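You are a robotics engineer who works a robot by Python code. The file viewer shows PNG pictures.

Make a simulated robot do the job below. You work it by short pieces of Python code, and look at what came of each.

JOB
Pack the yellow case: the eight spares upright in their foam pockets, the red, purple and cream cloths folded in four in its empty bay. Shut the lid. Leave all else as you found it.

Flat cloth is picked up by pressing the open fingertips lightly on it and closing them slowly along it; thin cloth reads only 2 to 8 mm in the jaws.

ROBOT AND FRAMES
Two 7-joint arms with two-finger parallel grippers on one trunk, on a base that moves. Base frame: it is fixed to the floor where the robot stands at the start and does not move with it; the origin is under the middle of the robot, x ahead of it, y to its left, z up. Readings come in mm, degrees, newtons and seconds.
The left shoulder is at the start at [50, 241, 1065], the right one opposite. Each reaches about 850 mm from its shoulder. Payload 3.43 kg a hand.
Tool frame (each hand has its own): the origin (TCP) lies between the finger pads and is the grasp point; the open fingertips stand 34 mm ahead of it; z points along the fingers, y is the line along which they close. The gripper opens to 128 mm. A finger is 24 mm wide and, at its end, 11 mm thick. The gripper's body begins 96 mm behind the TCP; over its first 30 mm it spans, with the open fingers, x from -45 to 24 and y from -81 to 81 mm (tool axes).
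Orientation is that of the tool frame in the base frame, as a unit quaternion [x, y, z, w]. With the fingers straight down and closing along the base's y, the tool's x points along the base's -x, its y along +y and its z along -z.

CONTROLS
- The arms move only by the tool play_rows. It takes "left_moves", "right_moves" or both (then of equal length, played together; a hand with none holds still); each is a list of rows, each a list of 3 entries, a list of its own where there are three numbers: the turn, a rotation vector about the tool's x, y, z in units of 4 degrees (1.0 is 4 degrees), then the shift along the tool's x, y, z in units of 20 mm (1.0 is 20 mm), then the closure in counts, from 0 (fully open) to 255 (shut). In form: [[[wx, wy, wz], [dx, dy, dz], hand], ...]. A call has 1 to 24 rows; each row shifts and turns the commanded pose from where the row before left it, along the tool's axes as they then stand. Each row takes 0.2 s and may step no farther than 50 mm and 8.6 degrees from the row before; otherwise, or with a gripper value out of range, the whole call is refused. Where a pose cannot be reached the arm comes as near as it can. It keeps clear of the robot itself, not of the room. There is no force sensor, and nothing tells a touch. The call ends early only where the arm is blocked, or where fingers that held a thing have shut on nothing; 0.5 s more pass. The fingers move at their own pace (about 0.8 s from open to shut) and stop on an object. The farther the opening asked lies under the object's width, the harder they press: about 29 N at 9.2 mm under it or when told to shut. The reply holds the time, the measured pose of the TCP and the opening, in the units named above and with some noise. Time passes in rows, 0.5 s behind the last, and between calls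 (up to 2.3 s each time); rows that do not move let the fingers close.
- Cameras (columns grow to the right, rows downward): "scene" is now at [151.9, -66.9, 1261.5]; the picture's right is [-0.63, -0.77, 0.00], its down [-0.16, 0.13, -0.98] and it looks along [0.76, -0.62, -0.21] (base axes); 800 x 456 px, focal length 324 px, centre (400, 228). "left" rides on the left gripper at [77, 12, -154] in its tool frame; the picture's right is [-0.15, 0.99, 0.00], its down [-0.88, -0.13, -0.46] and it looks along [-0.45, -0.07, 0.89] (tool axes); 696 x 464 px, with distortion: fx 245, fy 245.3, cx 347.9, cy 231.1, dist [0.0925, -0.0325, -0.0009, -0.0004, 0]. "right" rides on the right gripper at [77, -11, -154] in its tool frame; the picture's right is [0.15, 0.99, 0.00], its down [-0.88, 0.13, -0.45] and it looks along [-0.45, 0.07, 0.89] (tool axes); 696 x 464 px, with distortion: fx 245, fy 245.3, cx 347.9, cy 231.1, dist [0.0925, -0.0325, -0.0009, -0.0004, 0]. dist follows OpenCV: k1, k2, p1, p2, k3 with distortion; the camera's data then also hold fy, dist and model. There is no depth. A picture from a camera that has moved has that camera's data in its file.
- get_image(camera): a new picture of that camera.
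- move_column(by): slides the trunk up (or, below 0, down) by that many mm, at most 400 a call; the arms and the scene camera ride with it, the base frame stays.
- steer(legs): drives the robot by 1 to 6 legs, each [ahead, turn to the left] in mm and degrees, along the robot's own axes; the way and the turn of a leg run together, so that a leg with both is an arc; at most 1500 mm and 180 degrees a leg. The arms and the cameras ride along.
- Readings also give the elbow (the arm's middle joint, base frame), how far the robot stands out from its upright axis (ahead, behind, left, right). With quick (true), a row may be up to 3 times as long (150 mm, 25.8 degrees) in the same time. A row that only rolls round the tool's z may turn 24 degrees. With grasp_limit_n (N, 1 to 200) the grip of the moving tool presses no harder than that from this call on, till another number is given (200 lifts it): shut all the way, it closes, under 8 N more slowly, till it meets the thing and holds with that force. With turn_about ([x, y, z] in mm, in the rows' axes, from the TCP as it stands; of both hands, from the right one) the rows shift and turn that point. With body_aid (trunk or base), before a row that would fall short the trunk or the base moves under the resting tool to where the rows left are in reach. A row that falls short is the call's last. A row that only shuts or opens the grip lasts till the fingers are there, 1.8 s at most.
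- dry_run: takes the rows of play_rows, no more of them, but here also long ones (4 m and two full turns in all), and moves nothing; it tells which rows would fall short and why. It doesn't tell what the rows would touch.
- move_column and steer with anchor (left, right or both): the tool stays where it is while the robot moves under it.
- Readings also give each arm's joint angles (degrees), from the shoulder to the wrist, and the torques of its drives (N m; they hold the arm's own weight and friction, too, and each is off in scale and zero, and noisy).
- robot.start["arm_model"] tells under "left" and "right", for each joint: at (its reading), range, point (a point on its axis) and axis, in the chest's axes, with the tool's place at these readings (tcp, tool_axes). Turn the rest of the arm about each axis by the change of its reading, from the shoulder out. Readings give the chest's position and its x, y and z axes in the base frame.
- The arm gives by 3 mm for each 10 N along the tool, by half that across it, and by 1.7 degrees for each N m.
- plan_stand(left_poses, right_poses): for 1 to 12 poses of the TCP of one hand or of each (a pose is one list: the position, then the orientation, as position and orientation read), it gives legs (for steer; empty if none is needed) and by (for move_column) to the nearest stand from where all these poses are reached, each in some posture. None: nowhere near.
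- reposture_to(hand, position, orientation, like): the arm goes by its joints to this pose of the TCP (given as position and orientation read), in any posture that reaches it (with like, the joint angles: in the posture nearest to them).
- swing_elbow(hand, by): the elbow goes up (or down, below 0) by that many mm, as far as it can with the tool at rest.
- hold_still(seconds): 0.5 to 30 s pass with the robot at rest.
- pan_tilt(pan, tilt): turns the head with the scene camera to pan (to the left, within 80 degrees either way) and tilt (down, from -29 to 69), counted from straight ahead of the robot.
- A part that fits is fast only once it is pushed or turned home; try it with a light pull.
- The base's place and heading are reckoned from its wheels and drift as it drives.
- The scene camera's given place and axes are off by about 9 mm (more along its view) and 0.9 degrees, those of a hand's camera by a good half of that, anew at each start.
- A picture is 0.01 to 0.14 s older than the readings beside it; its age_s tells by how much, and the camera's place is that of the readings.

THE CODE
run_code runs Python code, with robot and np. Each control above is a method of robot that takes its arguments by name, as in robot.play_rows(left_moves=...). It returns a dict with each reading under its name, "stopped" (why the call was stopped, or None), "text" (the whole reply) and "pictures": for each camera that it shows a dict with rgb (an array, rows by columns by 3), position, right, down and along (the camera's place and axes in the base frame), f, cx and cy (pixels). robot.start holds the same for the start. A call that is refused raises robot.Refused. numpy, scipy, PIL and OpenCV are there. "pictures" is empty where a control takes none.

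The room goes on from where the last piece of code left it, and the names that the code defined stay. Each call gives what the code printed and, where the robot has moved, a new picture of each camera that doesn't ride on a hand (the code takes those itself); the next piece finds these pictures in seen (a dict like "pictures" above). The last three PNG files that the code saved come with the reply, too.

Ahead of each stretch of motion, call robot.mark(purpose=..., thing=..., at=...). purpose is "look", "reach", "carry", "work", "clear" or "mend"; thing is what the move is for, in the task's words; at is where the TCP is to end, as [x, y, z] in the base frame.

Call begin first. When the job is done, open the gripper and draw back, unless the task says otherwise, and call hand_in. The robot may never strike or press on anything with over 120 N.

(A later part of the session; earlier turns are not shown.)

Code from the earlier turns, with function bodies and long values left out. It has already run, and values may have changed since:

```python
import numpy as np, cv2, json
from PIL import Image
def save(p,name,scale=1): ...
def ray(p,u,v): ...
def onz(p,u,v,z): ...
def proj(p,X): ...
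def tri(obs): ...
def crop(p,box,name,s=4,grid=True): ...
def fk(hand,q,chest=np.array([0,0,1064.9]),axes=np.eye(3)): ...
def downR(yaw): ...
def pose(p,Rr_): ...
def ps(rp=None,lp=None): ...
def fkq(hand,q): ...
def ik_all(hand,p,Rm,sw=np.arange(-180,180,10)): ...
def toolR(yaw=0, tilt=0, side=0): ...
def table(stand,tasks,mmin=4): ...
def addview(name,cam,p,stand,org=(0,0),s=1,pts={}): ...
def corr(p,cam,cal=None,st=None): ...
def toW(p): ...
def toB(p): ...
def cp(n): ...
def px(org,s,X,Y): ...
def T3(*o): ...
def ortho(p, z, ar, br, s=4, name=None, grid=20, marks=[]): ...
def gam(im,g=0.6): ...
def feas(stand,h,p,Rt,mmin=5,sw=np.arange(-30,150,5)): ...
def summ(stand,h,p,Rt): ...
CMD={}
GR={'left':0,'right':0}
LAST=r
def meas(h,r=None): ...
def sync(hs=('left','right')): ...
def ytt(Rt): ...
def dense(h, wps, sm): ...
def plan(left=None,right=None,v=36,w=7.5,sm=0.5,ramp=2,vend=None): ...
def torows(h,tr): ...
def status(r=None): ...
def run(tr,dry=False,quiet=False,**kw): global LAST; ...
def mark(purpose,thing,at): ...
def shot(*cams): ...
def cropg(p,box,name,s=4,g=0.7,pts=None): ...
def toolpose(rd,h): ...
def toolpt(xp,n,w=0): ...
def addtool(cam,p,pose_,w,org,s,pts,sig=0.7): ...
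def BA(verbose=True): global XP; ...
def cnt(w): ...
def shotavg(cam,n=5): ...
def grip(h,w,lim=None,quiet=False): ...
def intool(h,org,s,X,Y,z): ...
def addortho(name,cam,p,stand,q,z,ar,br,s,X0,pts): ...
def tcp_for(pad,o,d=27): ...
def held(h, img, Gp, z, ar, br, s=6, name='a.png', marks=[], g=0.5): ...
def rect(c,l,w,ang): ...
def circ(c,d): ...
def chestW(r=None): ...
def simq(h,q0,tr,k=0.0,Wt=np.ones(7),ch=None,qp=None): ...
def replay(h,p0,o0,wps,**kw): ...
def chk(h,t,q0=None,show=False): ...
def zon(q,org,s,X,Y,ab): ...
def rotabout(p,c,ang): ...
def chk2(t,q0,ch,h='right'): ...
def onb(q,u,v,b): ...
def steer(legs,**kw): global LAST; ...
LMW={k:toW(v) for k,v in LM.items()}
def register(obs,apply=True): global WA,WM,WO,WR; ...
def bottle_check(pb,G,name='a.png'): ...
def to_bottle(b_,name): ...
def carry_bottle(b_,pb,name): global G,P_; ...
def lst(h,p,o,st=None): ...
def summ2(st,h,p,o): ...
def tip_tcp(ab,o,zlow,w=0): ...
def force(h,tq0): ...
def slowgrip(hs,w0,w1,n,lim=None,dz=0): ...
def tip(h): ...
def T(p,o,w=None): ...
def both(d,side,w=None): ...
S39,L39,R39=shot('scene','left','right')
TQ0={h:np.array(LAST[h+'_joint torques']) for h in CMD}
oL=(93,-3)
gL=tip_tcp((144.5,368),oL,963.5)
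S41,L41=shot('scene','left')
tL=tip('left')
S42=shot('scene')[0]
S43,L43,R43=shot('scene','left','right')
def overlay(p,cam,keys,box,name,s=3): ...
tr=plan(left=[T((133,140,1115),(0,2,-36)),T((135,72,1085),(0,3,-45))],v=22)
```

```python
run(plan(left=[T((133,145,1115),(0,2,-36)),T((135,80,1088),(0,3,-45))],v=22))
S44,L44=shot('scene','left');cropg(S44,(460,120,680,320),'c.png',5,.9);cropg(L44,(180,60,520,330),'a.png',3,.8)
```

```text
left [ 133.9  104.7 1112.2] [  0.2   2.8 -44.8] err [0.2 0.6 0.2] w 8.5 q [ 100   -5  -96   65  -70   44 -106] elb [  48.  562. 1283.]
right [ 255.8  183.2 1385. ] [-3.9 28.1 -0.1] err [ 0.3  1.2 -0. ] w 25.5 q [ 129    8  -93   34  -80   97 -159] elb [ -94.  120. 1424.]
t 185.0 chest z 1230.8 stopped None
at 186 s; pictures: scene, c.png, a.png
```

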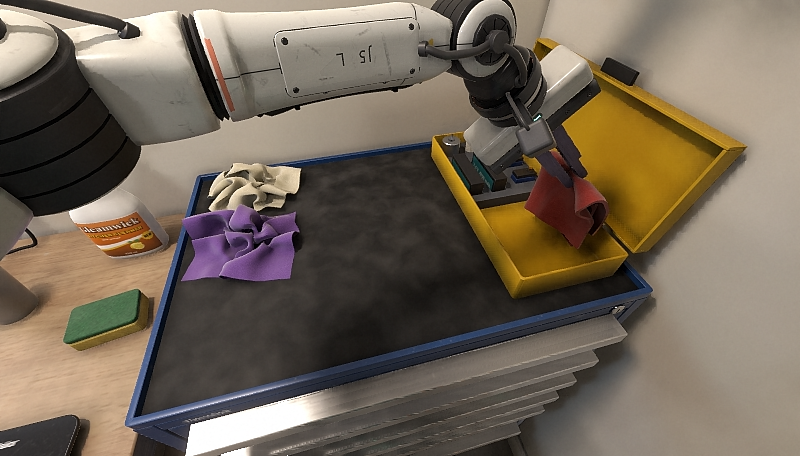

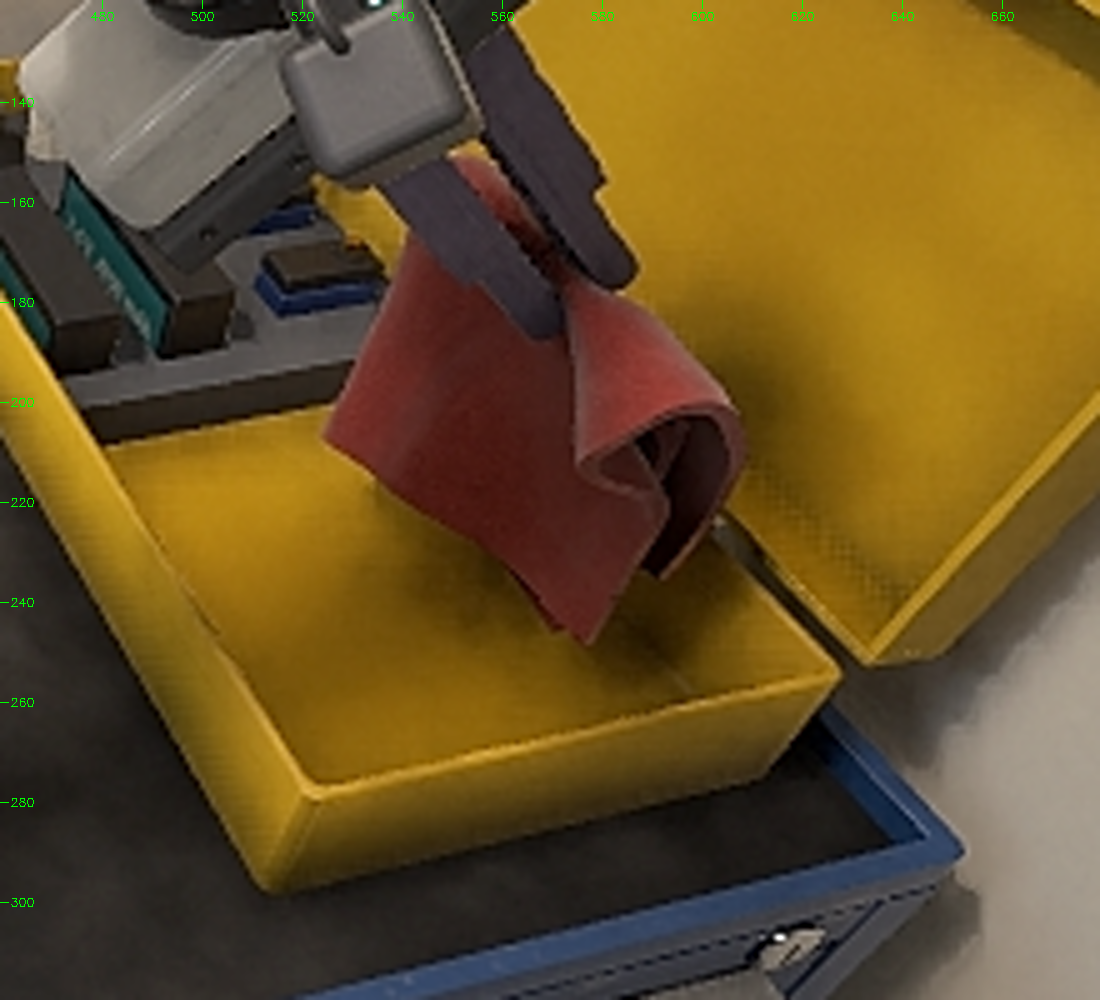

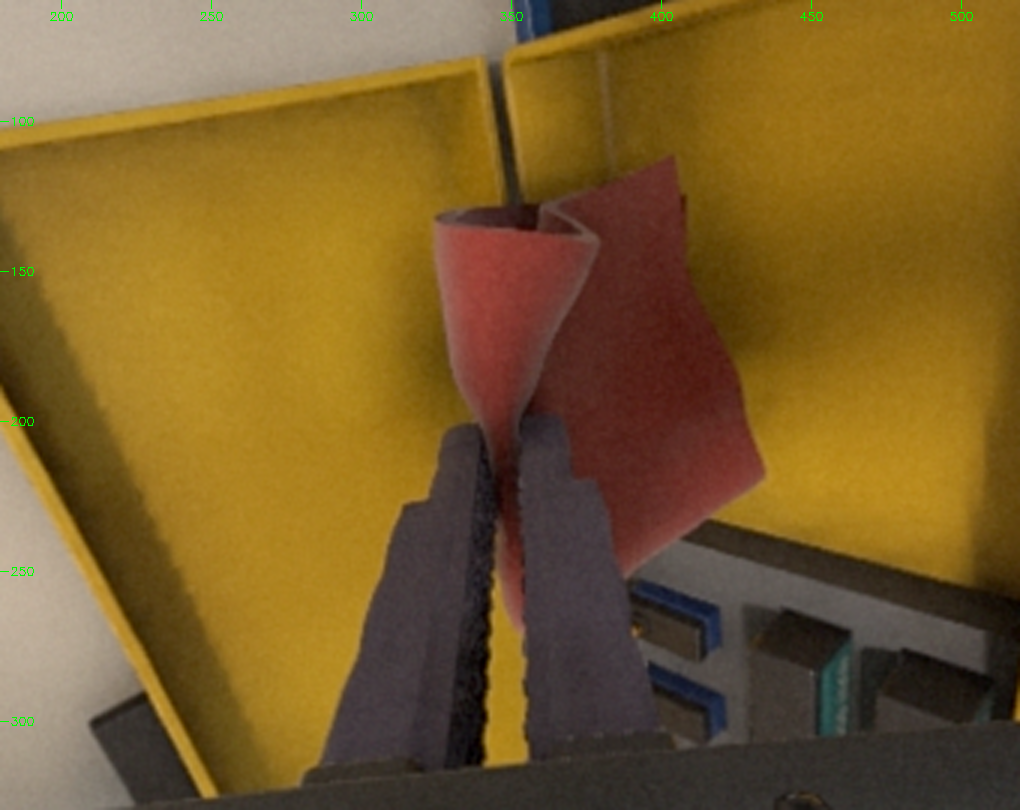

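```python
qs,ql=corr(S44,'scene'),corr(L44,'left')
for n,a,b in [('lead near',(592,643),(674,157)),('lead near2',(555,630),(686,197)),('lead far',(325,440),(767,473)),('loopL',(578,462),(599,238)),('loopR',(738,420),(437,218))]:
    print(n,T3((qs,*px((460,120),5,*a)),(ql,*px((180,60),3,*b))))
print([toW(onz(qs,*px((460,120),5,660,580),z)).round() for z in (1000,1010,1020)])
```

```text
lead near (array([ 77.1,  74.5, 997.7]), [1.3, 1.3])
lead near2 (array([ 90. ,  73.4, 989.1]), [0.4, 0.4])
lead far (array([176.1, 106.3, 999. ]), [0.6, 0.6])
loopL (array([  82. ,  108.4, 1074.8]), [0.5, 0.5])
loopR (array([  73.6,   73.9, 1089.4]), [0.2, 0.2])
[array([  92.,   40., 1000.]), array([  86.,   50., 1010.]), array([  79.,   60., 1020.])]
at 186 s; pictures: none, as the robot has not moved
```

```python
tr=plan(left=[T((139,52,1070),(-8,3,-45)),T((138,56,1056),(-8,3,-45)),T((137,88,1044),(-5,3,-42)),T((135,128,1020),(-2,3,-32)),T((135,151,997),(0,3,-22))],v=16,sm=0.4)
chk('left',tr['left']);run(tr,dry=True)
mark("work","red cloth",(135,164,1028))
run(tr)
S45,L45=shot('scene','left');cropg(S45,(460,120,680,320),'c.png',5,.9);cropg(L45,(120,40,520,330),'a.png',3,.8)
```

```text
left 12 rows; end q [ 101.   -9. -104.   61.  -70.   60. -104.] margins [69. 11. 43. 46. 94. 55. 46.] elbow b min 522.0 z min 1245.0 end [  39.  539. 1284.] err 0.0
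12 rows; every row is in reach
left [ 132.9  164.  1028.9] [  0.1   3.  -22. ] err [-0.5  0.3  0.4] w 8.5 q [ 101   -9 -104   61  -71   60 -103] elb [  39.  539. 1283.]
right [ 255.8  183.2 1384.9] [-3.9 28.1 -0.1] err [ 0.3  1.2 -0.1] w 25.5 q [ 129    8  -93   34  -80   97 -159] elb [ -94.  120. 1424.]
t 188.4 chest z 1230.8 stopped None
at 188 s; pictures: scene, c.png, a.png
```

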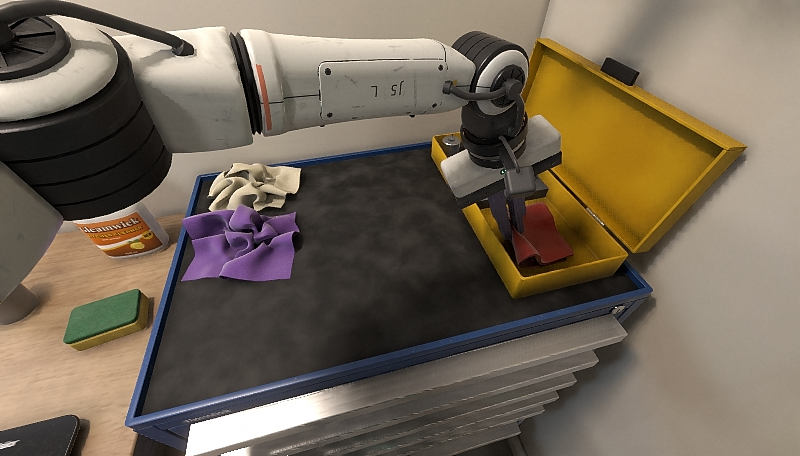

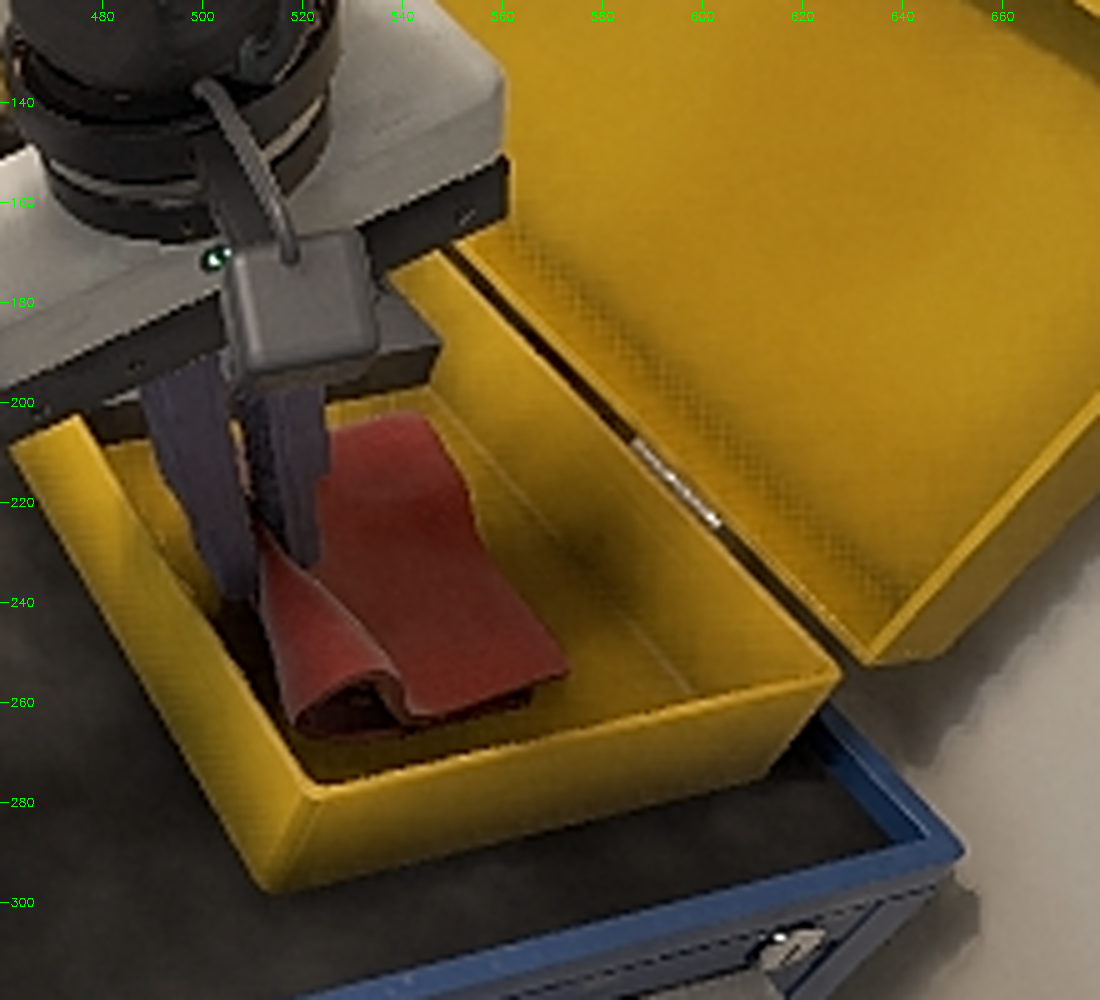

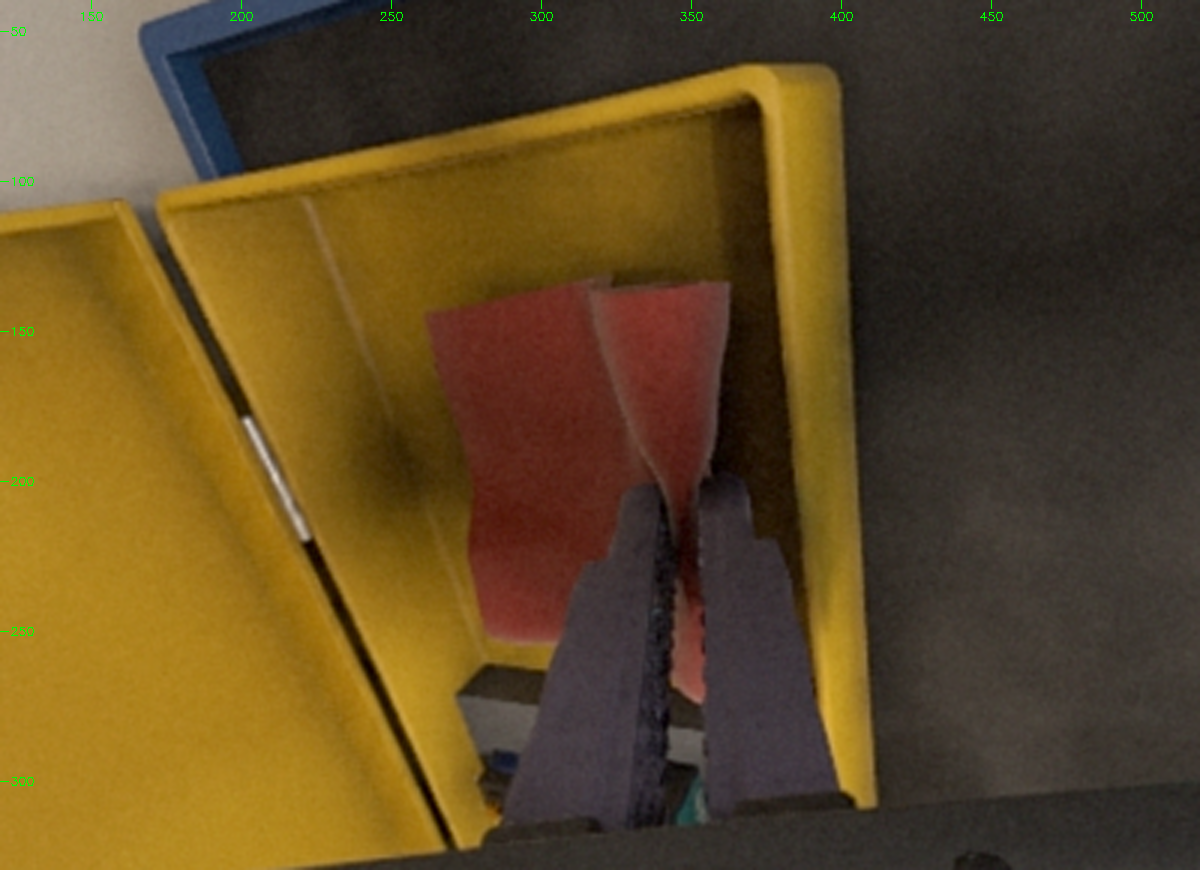

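```python
mark("clear","red cloth",(135,215,1110))
grip('left',24,quiet=True)
tL=tip('left')
run(plan(left=[T(tL+[0,12,32],(0,3,-22)),T((125,215,1085),(0,6,-14),36),T((120,330,1075),(0,10,-4),40)],v=[14,26,34]))
S46,L46=shotavg('scene',3),shotavg('left',3);cropg(S46,(440,140,660,310),'c.png',5,.9)
Image.fromarray(gam(np.hstack([ortho(corr(S46,'scene'),966,(130,340),(450,680),3.2,grid=20),ortho(corr(R39,'right'),966,(130,340),(450,680),3.2,grid=20)]),.8)).save('b.png')
cropg(R39,(400,130,696,430),'a.png',4,.8)
```

```text
left [ 114.4  332.9 1109.1] [ 0.3  9.9 -4. ] err [0.3 0.5 0.7] w 39.6 q [ 121    9 -107   91  -69   75  -94] elb [  28.  643. 1384.]
right [ 255.9  183.3 1385. ] [-3.9 28.1 -0.1] err [ 0.4  1.3 -0. ] w 25.5 q [ 129    8  -93   34  -80   97 -159] elb [ -94.  120. 1424.]
t 192.1 chest z 1230.6 stopped None
at 192 s; pictures: scene, c.png, b.png, a.png
```

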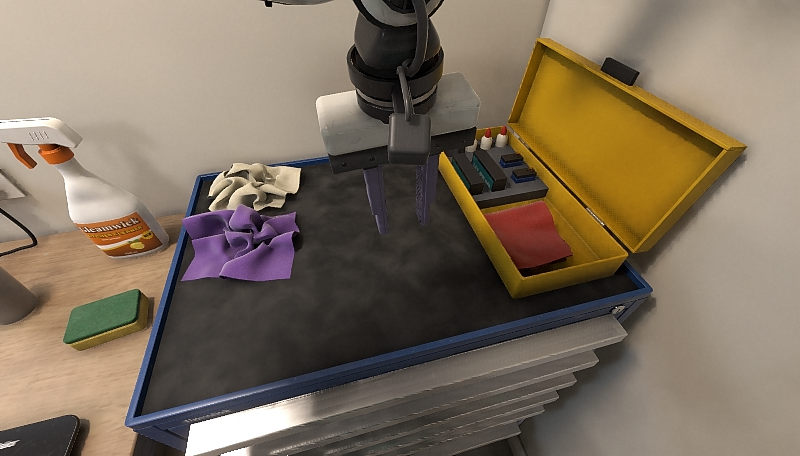

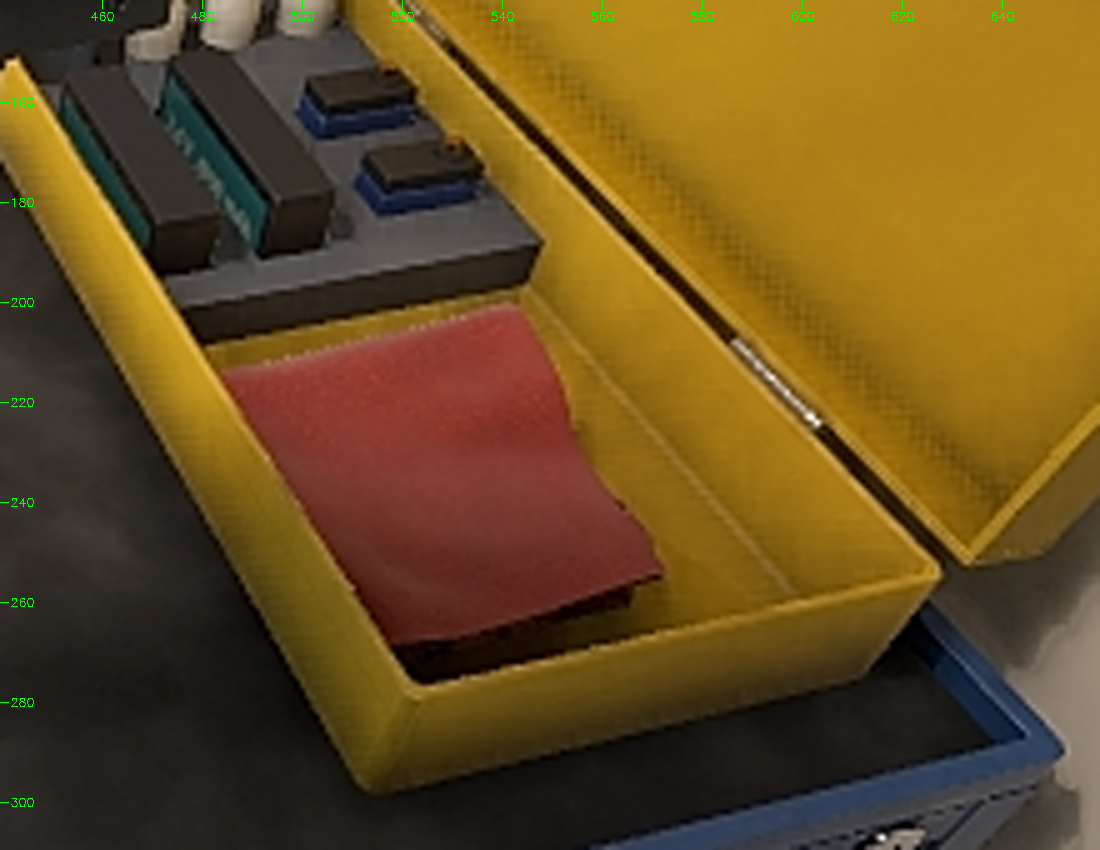

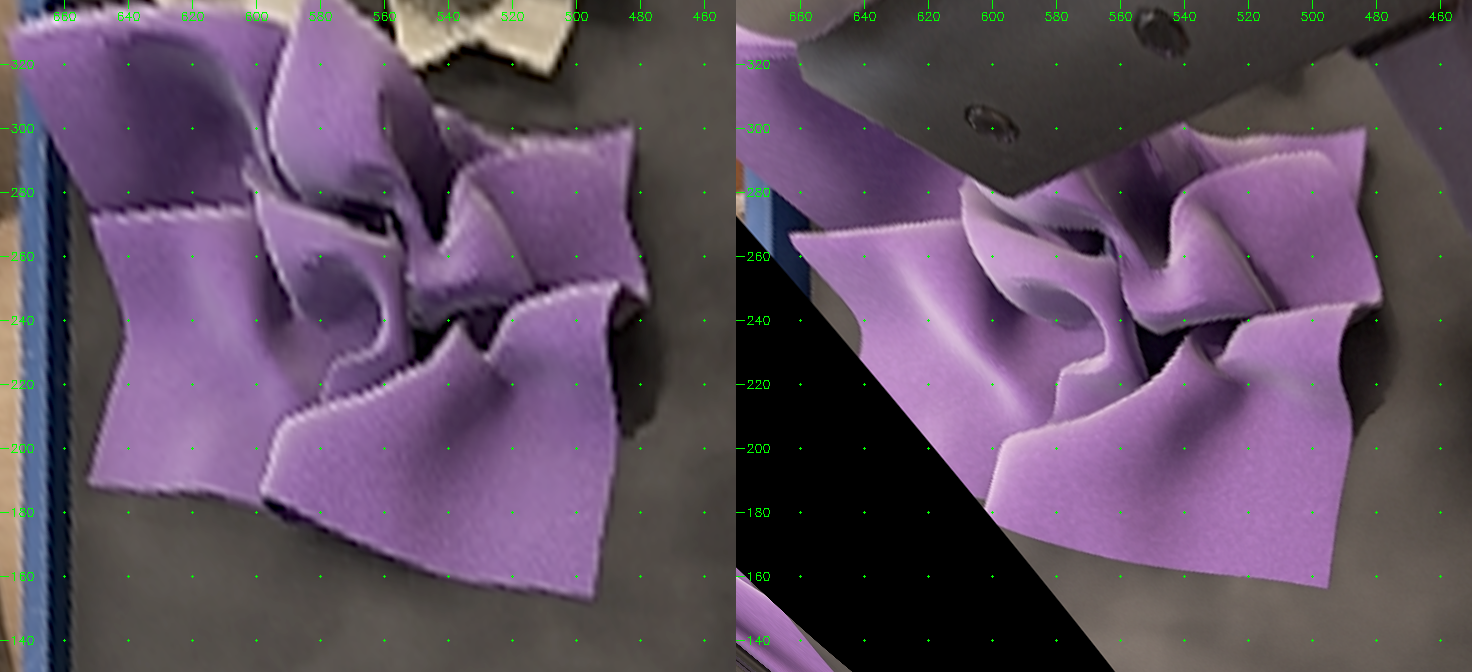

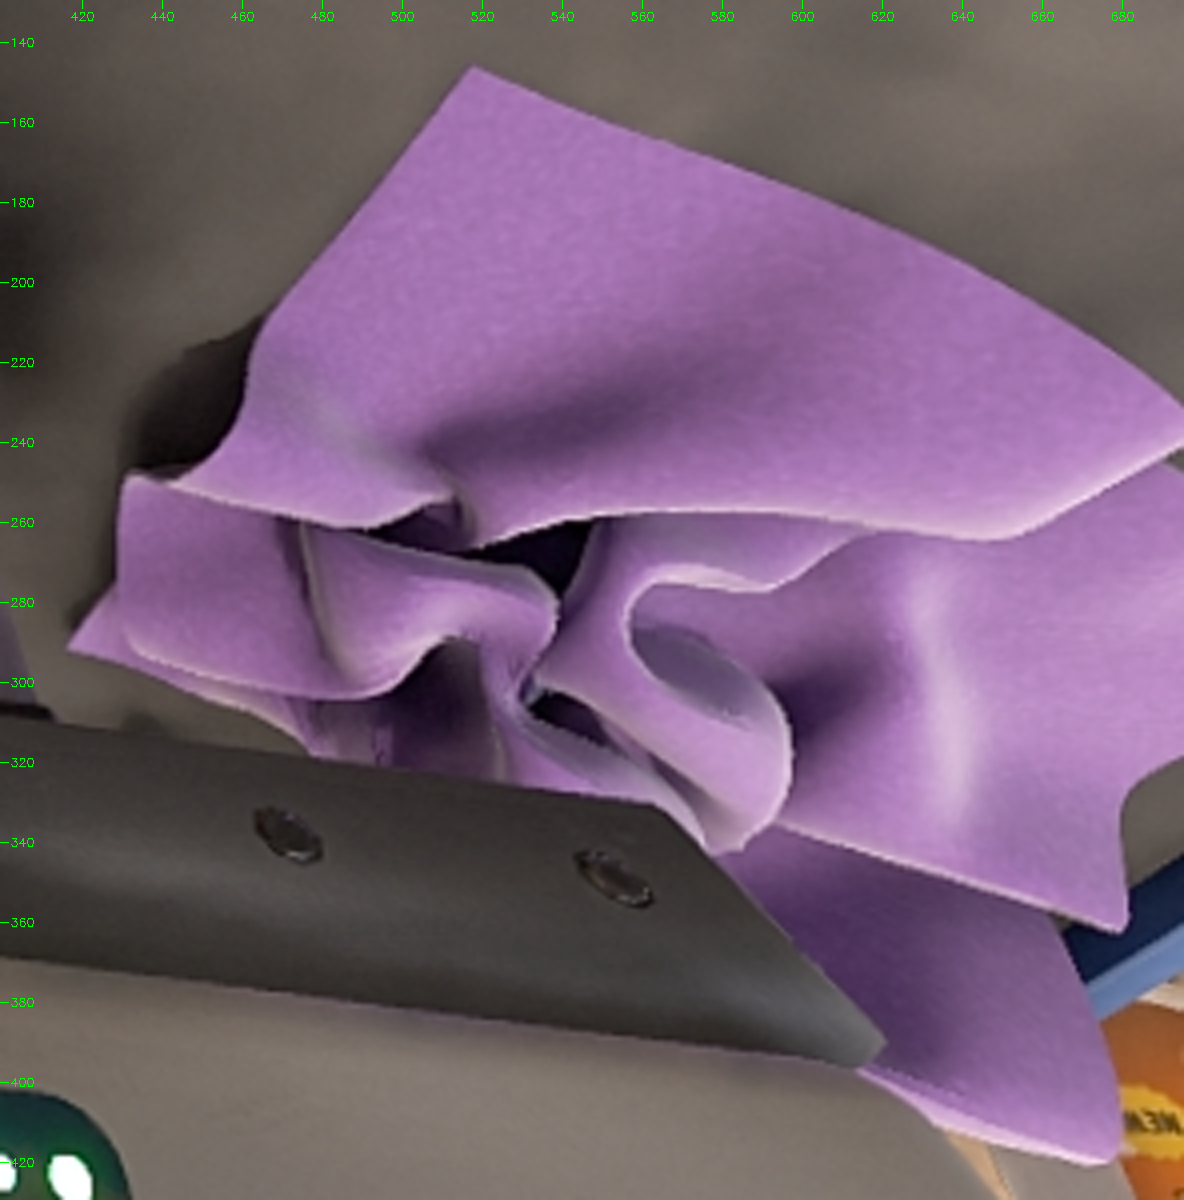

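```python
oR=(28,18);oL=(-15,0)
gR=tip_tcp((188,519),oR,960.5);gL=tip_tcp((206,624),oL,960.5);print(gR,gL)
wR=[((235,250,1290),(0,26),32),((185,440,1110),(20,20)),(gR+[-3,-6,50],oR),(gR+[0,0,15],oR)]
wL=[((150,520,1110),(-8,5),28),((200,630,1085),oL),(gL+[0,0,50],oL),(gL+[0,0,15],oL)]
tr=plan(right=wR,left=wL,v=[36,38,30,18]);qR=chk('right',tr['right']);qL=chk('left',tr['left'])
pR=[T((150,470,1080),(15,14)),T((95,410,1175),(5,8)),T((130,410,1140),(5,4)),T((205,410,1070),(5,10)),T((170,410,1030),(5,18)),T((112,410,972),(15,22))]
pL=[T((160,620,1080),(-10,4)),T((95,585,1175),(-5,4)),T((130,585,1140),(-5,4)),T((205,585,1070),(-5,10)),T((170,585,1030),(-5,15)),T((112,585,972),(-10,15))]
chk('right',replay('right',gR,oR,pR),qR);chk('left',replay('left',gL,oL,pL),qL)
run(tr,dry=True)
```

```text
[178.72324241 514.0674605  996.23510849] [206.  624.  994.5]
right 20 rows; end q [  99.  -12. -102.   67.  -88.   68. -138.] margins [41. 11. 45. 35. 76. 19. 14.] elbow b min 76.0 z min 1276.0 end [ -22.  215. 1276.] err 0.0
left 20 rows; end q [ 111.   48. -117.   93.  -76.   78. -145.] margins [48. 34. 30. 42. 88. 28. 26.] elbow b min 653.0 z min 1301.0 end [   2.  838. 1301.] err 0.0
right 18 rows; end q [ 106.    9. -107.  107. -101.   65. -103.] margins [51. 12. 40. 37. 63. 21. 36.] elbow b min 102.0 z min 1275.0 end [ -39.  102. 1311.] err 0.0
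left 17 rows; end q [ 118.   57. -121.  130.  -98.   70. -107.] margins [35. 71. 26. 14. 66. 18. 29.] elbow b min 840.0 z min 1300.0 end [ -35.  878. 1308.] err 0.0
20 rows; every row is in reach
at 192 s; pictures: scene
```

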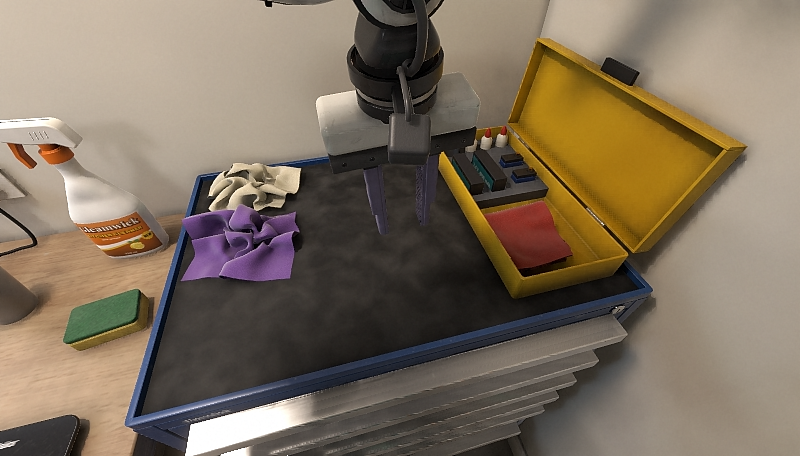

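```python
oL=(-5,0);gL=tip_tcp((207,626),oL,960.5)
wL=[((150,520,1110),(-3,5),28),((200,634,1085),oL),(gL+[0,0,50],oL),(gL+[0,0,15],oL)]
mark("reach","purple cloth",gL)
run(plan(right=wR,left=wL,v=[36,38,30,18]),quiet=True)
TQ0={h:np.array(LAST[h+'_joint torques']) for h in CMD}
run(plan(right=[(gR,oR)],left=[(gL,oL)],v=7,ramp=1))
for h in CMD: print(h,force(h,TQ0[h]))
S47,L47,R47=shot('scene','left','right');cropg(L47,(200,100,500,320),'a.png',3,.8);cropg(R47,(200,100,500,320),'b.png',3,.8)
```

```text
left [206.4 627.3 996.1] [-4.8 -0.1  0.2] err [-0.6  1.3  1.6] w 27.4 q [ 110   48 -119   92  -77   76 -135] elb [   3.  837. 1299.]
right [180.7 515.  997.8] [27.8 18.2 -0.1] err [2.  1.  1.6] w 30.7 q [  98  -12 -102   66  -90   66 -138] elb [ -21.  217. 1268.]
t 199.0 chest z 1231.9 stopped None
left [-0.5 -1.   2.3]
right [1.  0.7 2. ]
at 199 s; pictures: scene, a.png, b.png
```

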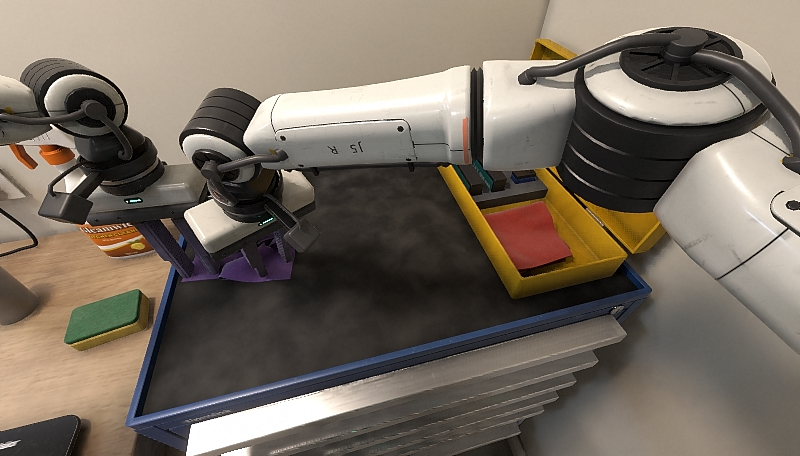

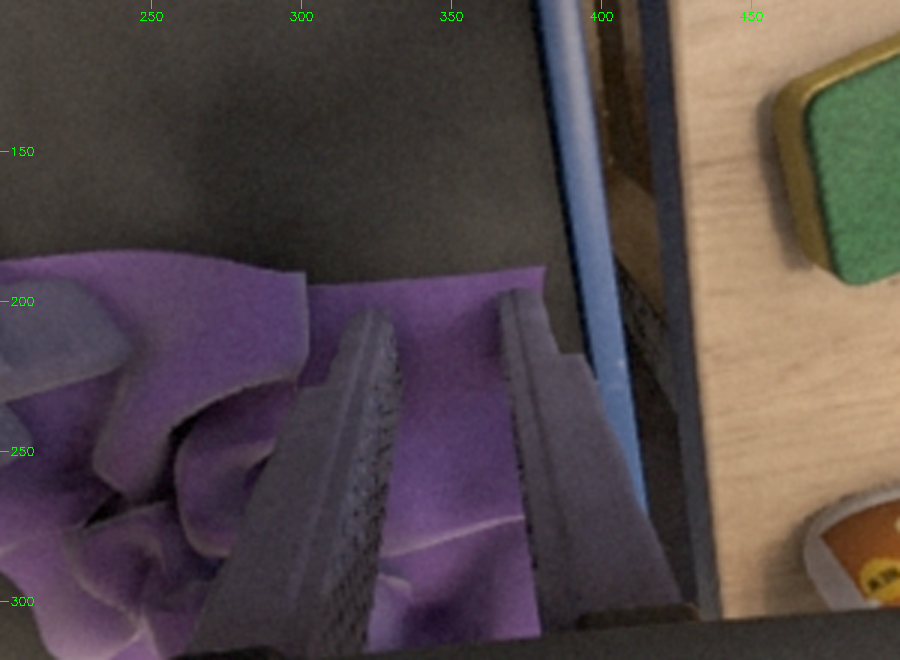

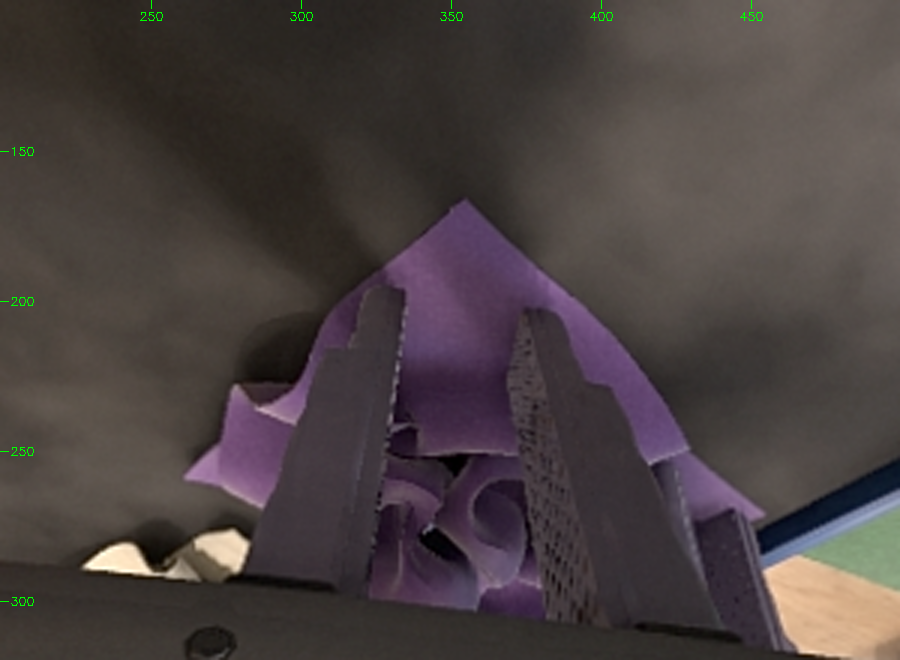

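```python
def pinch(hs,n=5,press=1.2):
    tr={}
    for h in hs:
        w0=130*(1-GR[h]/255);ws=np.r_[w0,np.linspace(w0,0,n+1)[1:]]
        tr[h]=np.array([np.r_[CMD[h][0]+[0,0,-press+0.12*i],ytt(CMD[h][1]),cnt(w)] for i,w in enumerate(ws)])
    return run(tr)
mark("work","purple cloth",gL)
pinch(['left','right'],4)
S48,L48,R48=shot('scene','left','right');cropg(L48,(200,100,500,320),'a.png',3,.8);cropg(R48,(200,100,500,320),'b.png',3,.8)
```

```text
left [206.3 627.  996. ] [-4.8 -0.   0.1] err [-0.7  1.   2.2] w 2.6 q [ 110   48 -119   93  -77   76 -135] elb [   3.  838. 1298.]
right [180.  514.8 997.7] [27.8 18.4 -0.2] err [1.3 0.7 2.2] w 2.2 q [  98  -12 -103   66  -90   66 -137] elb [ -21.  216. 1268.]
t 206.0 chest z 1231.8 stopped None
at 206 s; pictures: scene, a.png, b.png
```

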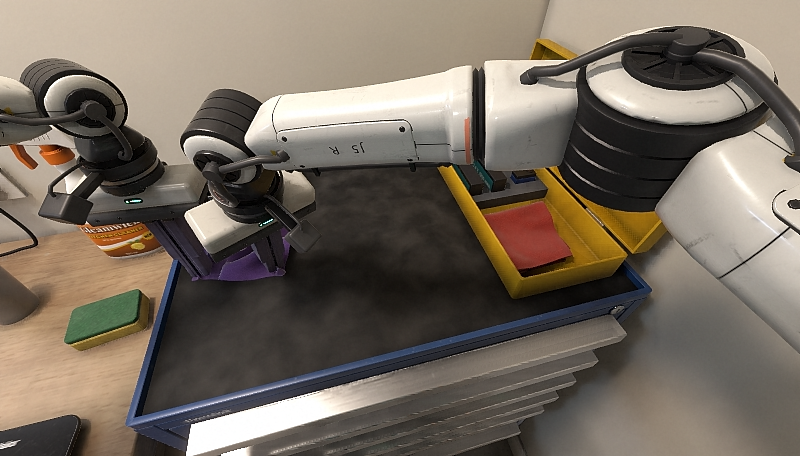

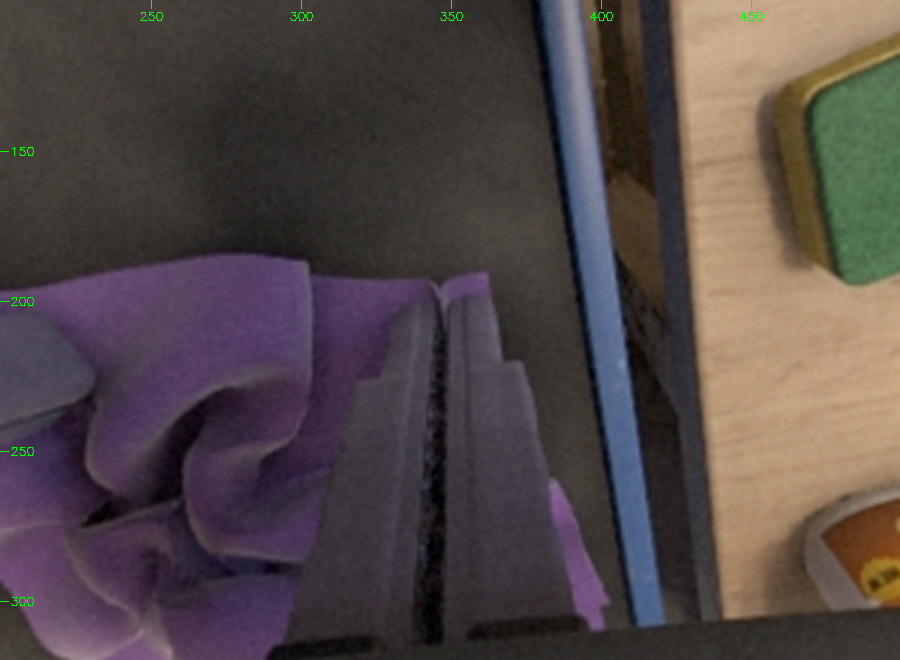

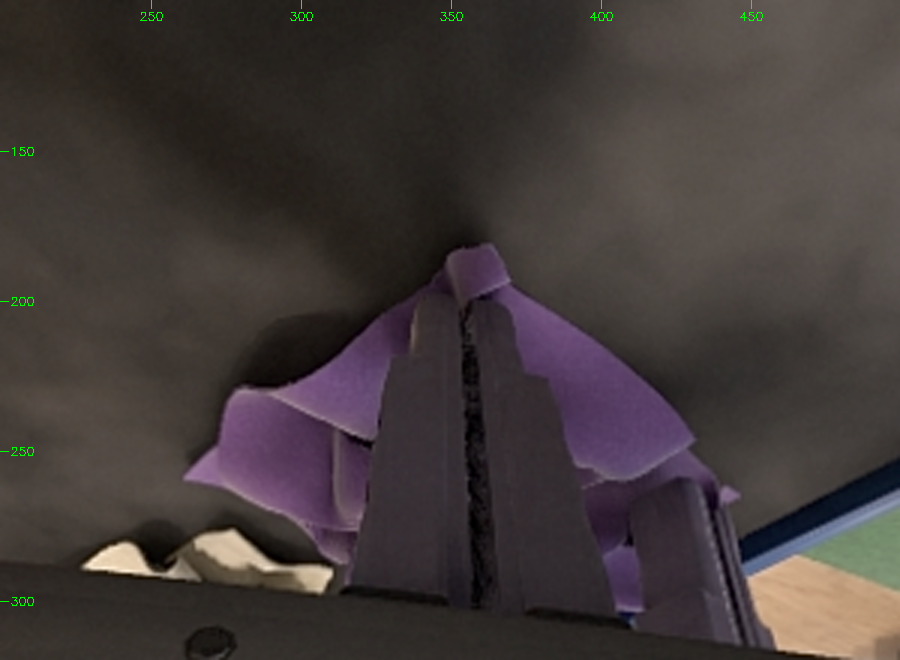

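```python
pR=[T((165,490,1060),(20,15,3)),T((110,440,1165),(10,8,8))]
pL=[T((178,612,1060),(-6,2,-10)),T((110,576,1165),(-8,4,-20))]
tr=plan(right=pR,left=pL,v=26);chk('right',tr['right']);chk('left',tr['left'])
run(tr)
S49,L49,R49=shot('scene','left','right');cropg(S49,(60,0,420,340),'c.png',3,.9);save(L49,'a.png',1.5);save(R49,'b.png',1.5)
```

```text
right 11 rows; end q [ 116.    4.  -86.   78.  -68.   89. -124.] margins [54. 11. 45. 65. 75. 26. 35.] elbow b min 134.0 z min 1272.0 end [ -53.  134. 1368.] err 0.0
left 11 rows; end q [ 130.   62. -104.  107.  -56.   88. -132.] margins [40. 72. 29. 37. 88. 27. 35.] elbow b min 840.0 z min 1300.0 end [ -71.  898. 1332.] err 0.0
left [ 108.6  588.2 1197.7] [ -8.1   3.9 -19.9] err [-0.9  0.4  0.8] w 2.6 q [ 130   62 -104  107  -56   88 -132] elb [ -71.  898. 1332.]
right [ 107.1  435.5 1198.8] [9.8 8.2 7.9] err [0.9 1.  0.5] w 2.2 q [ 115    4  -86   78  -69   90 -124] elb [ -52.  135. 1366.]
t 208.7 chest z 1231.5 stopped None
at 210 s; pictures: scene, c.png, a.png, b.png
```

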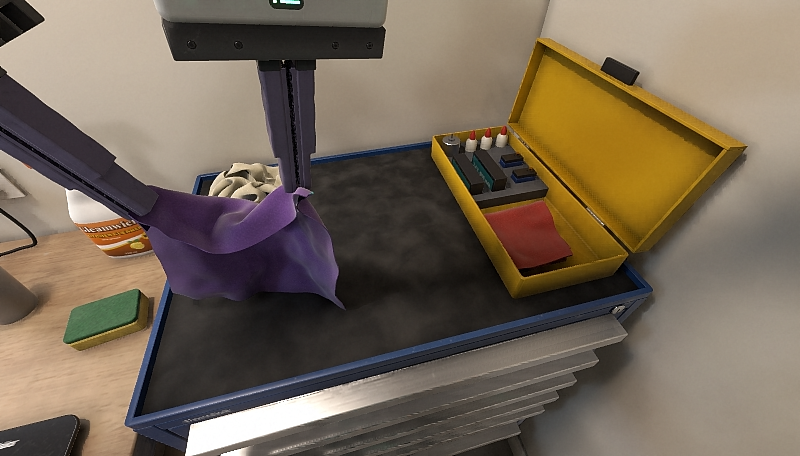

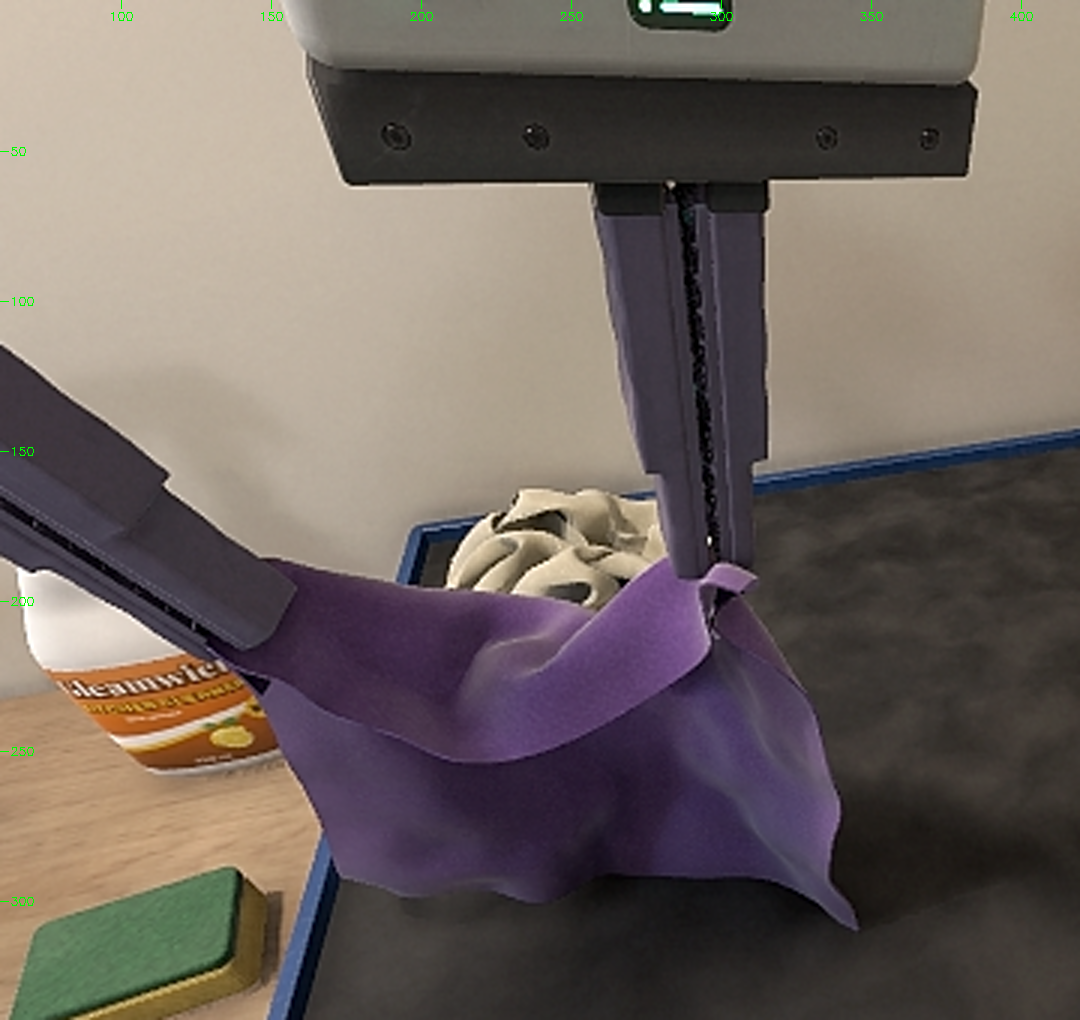

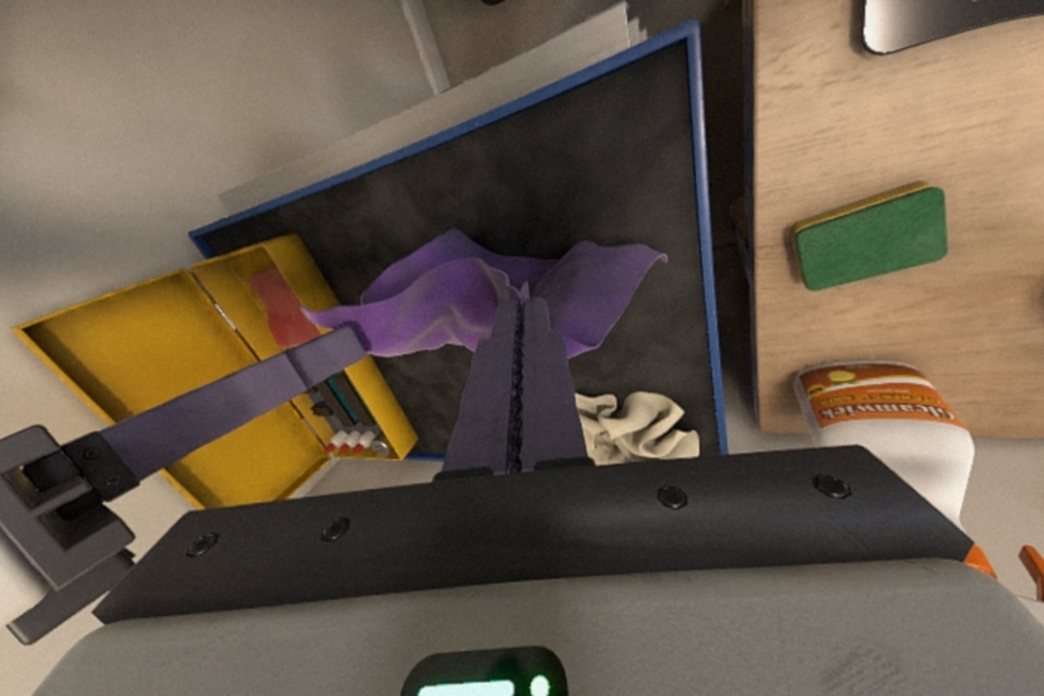

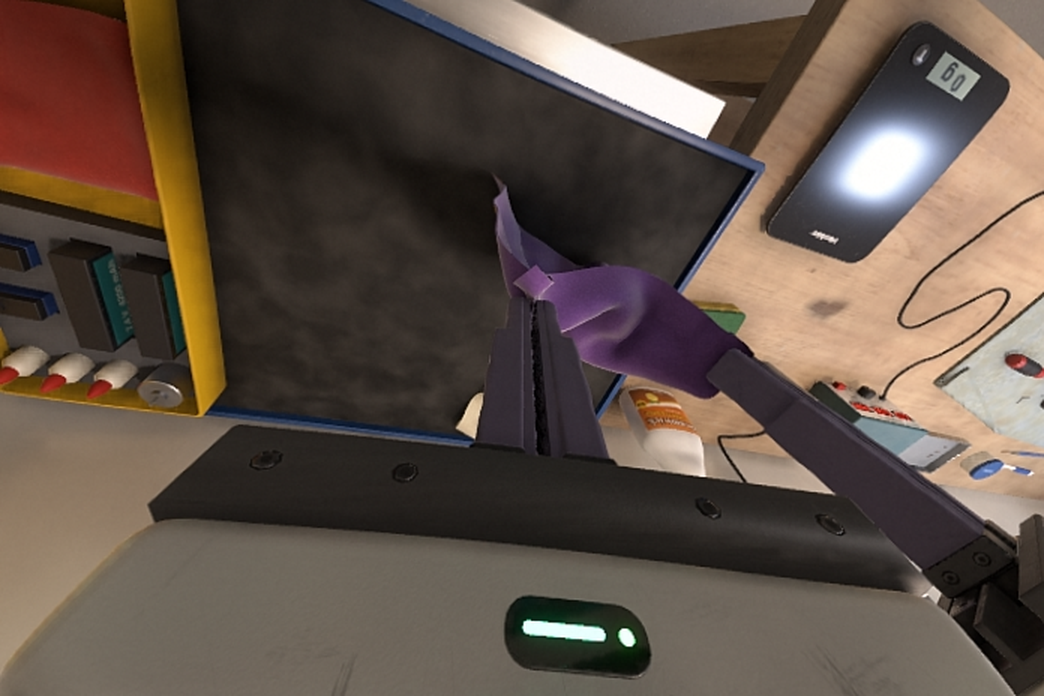

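```python
qs,ql,qr=corr(S49,'scene'),corr(L49,'left'),corr(R49,'right')
print('BR',T3((qs,*px((60,0),3,857,930)),(qr,*px((0,0),1.5,492,173))))
print('BL',T3((qs,*px((60,0),3,340,876)),(ql,*px((0,0),1.5,667,255))))
for a in [(400,742),(480,762),(560,748)]:
  for b in [(590,268),(620,266),(650,275),(680,295)]:
    X,e=T3((qs,*px((60,0),3,*a)),(qr,*px((0,0),1.5,*b)))
    if e[0]<3: print('top',X,e)
print('L side',T3((qs,*px((60,0),3,838,810)),(qr,*px((0,0),1.5,496,225))))
cropg(L49,(180,130,470,260),'a.png',4,.7);cropg(R49,(300,100,520,280),'b.png',5,.7)
```

```text
BR (array([ 84.8, 421.4, 958.2]), [0.3, 0.3])
BL (array([144.9, 638.1, 997.8]), [0.5, 0.5])
top [  87.   547.2 1127.3] [0.2, 0.2]
top [  83.7  527.1 1114.9] [0.4, 0.4]
top [  83.3  502.3 1115.6] [0.3, 0.3]
L side (array([ 108.9,  424. , 1021.6]), [5.2, 5.2])
at 210 s; pictures: a.png, b.png
```

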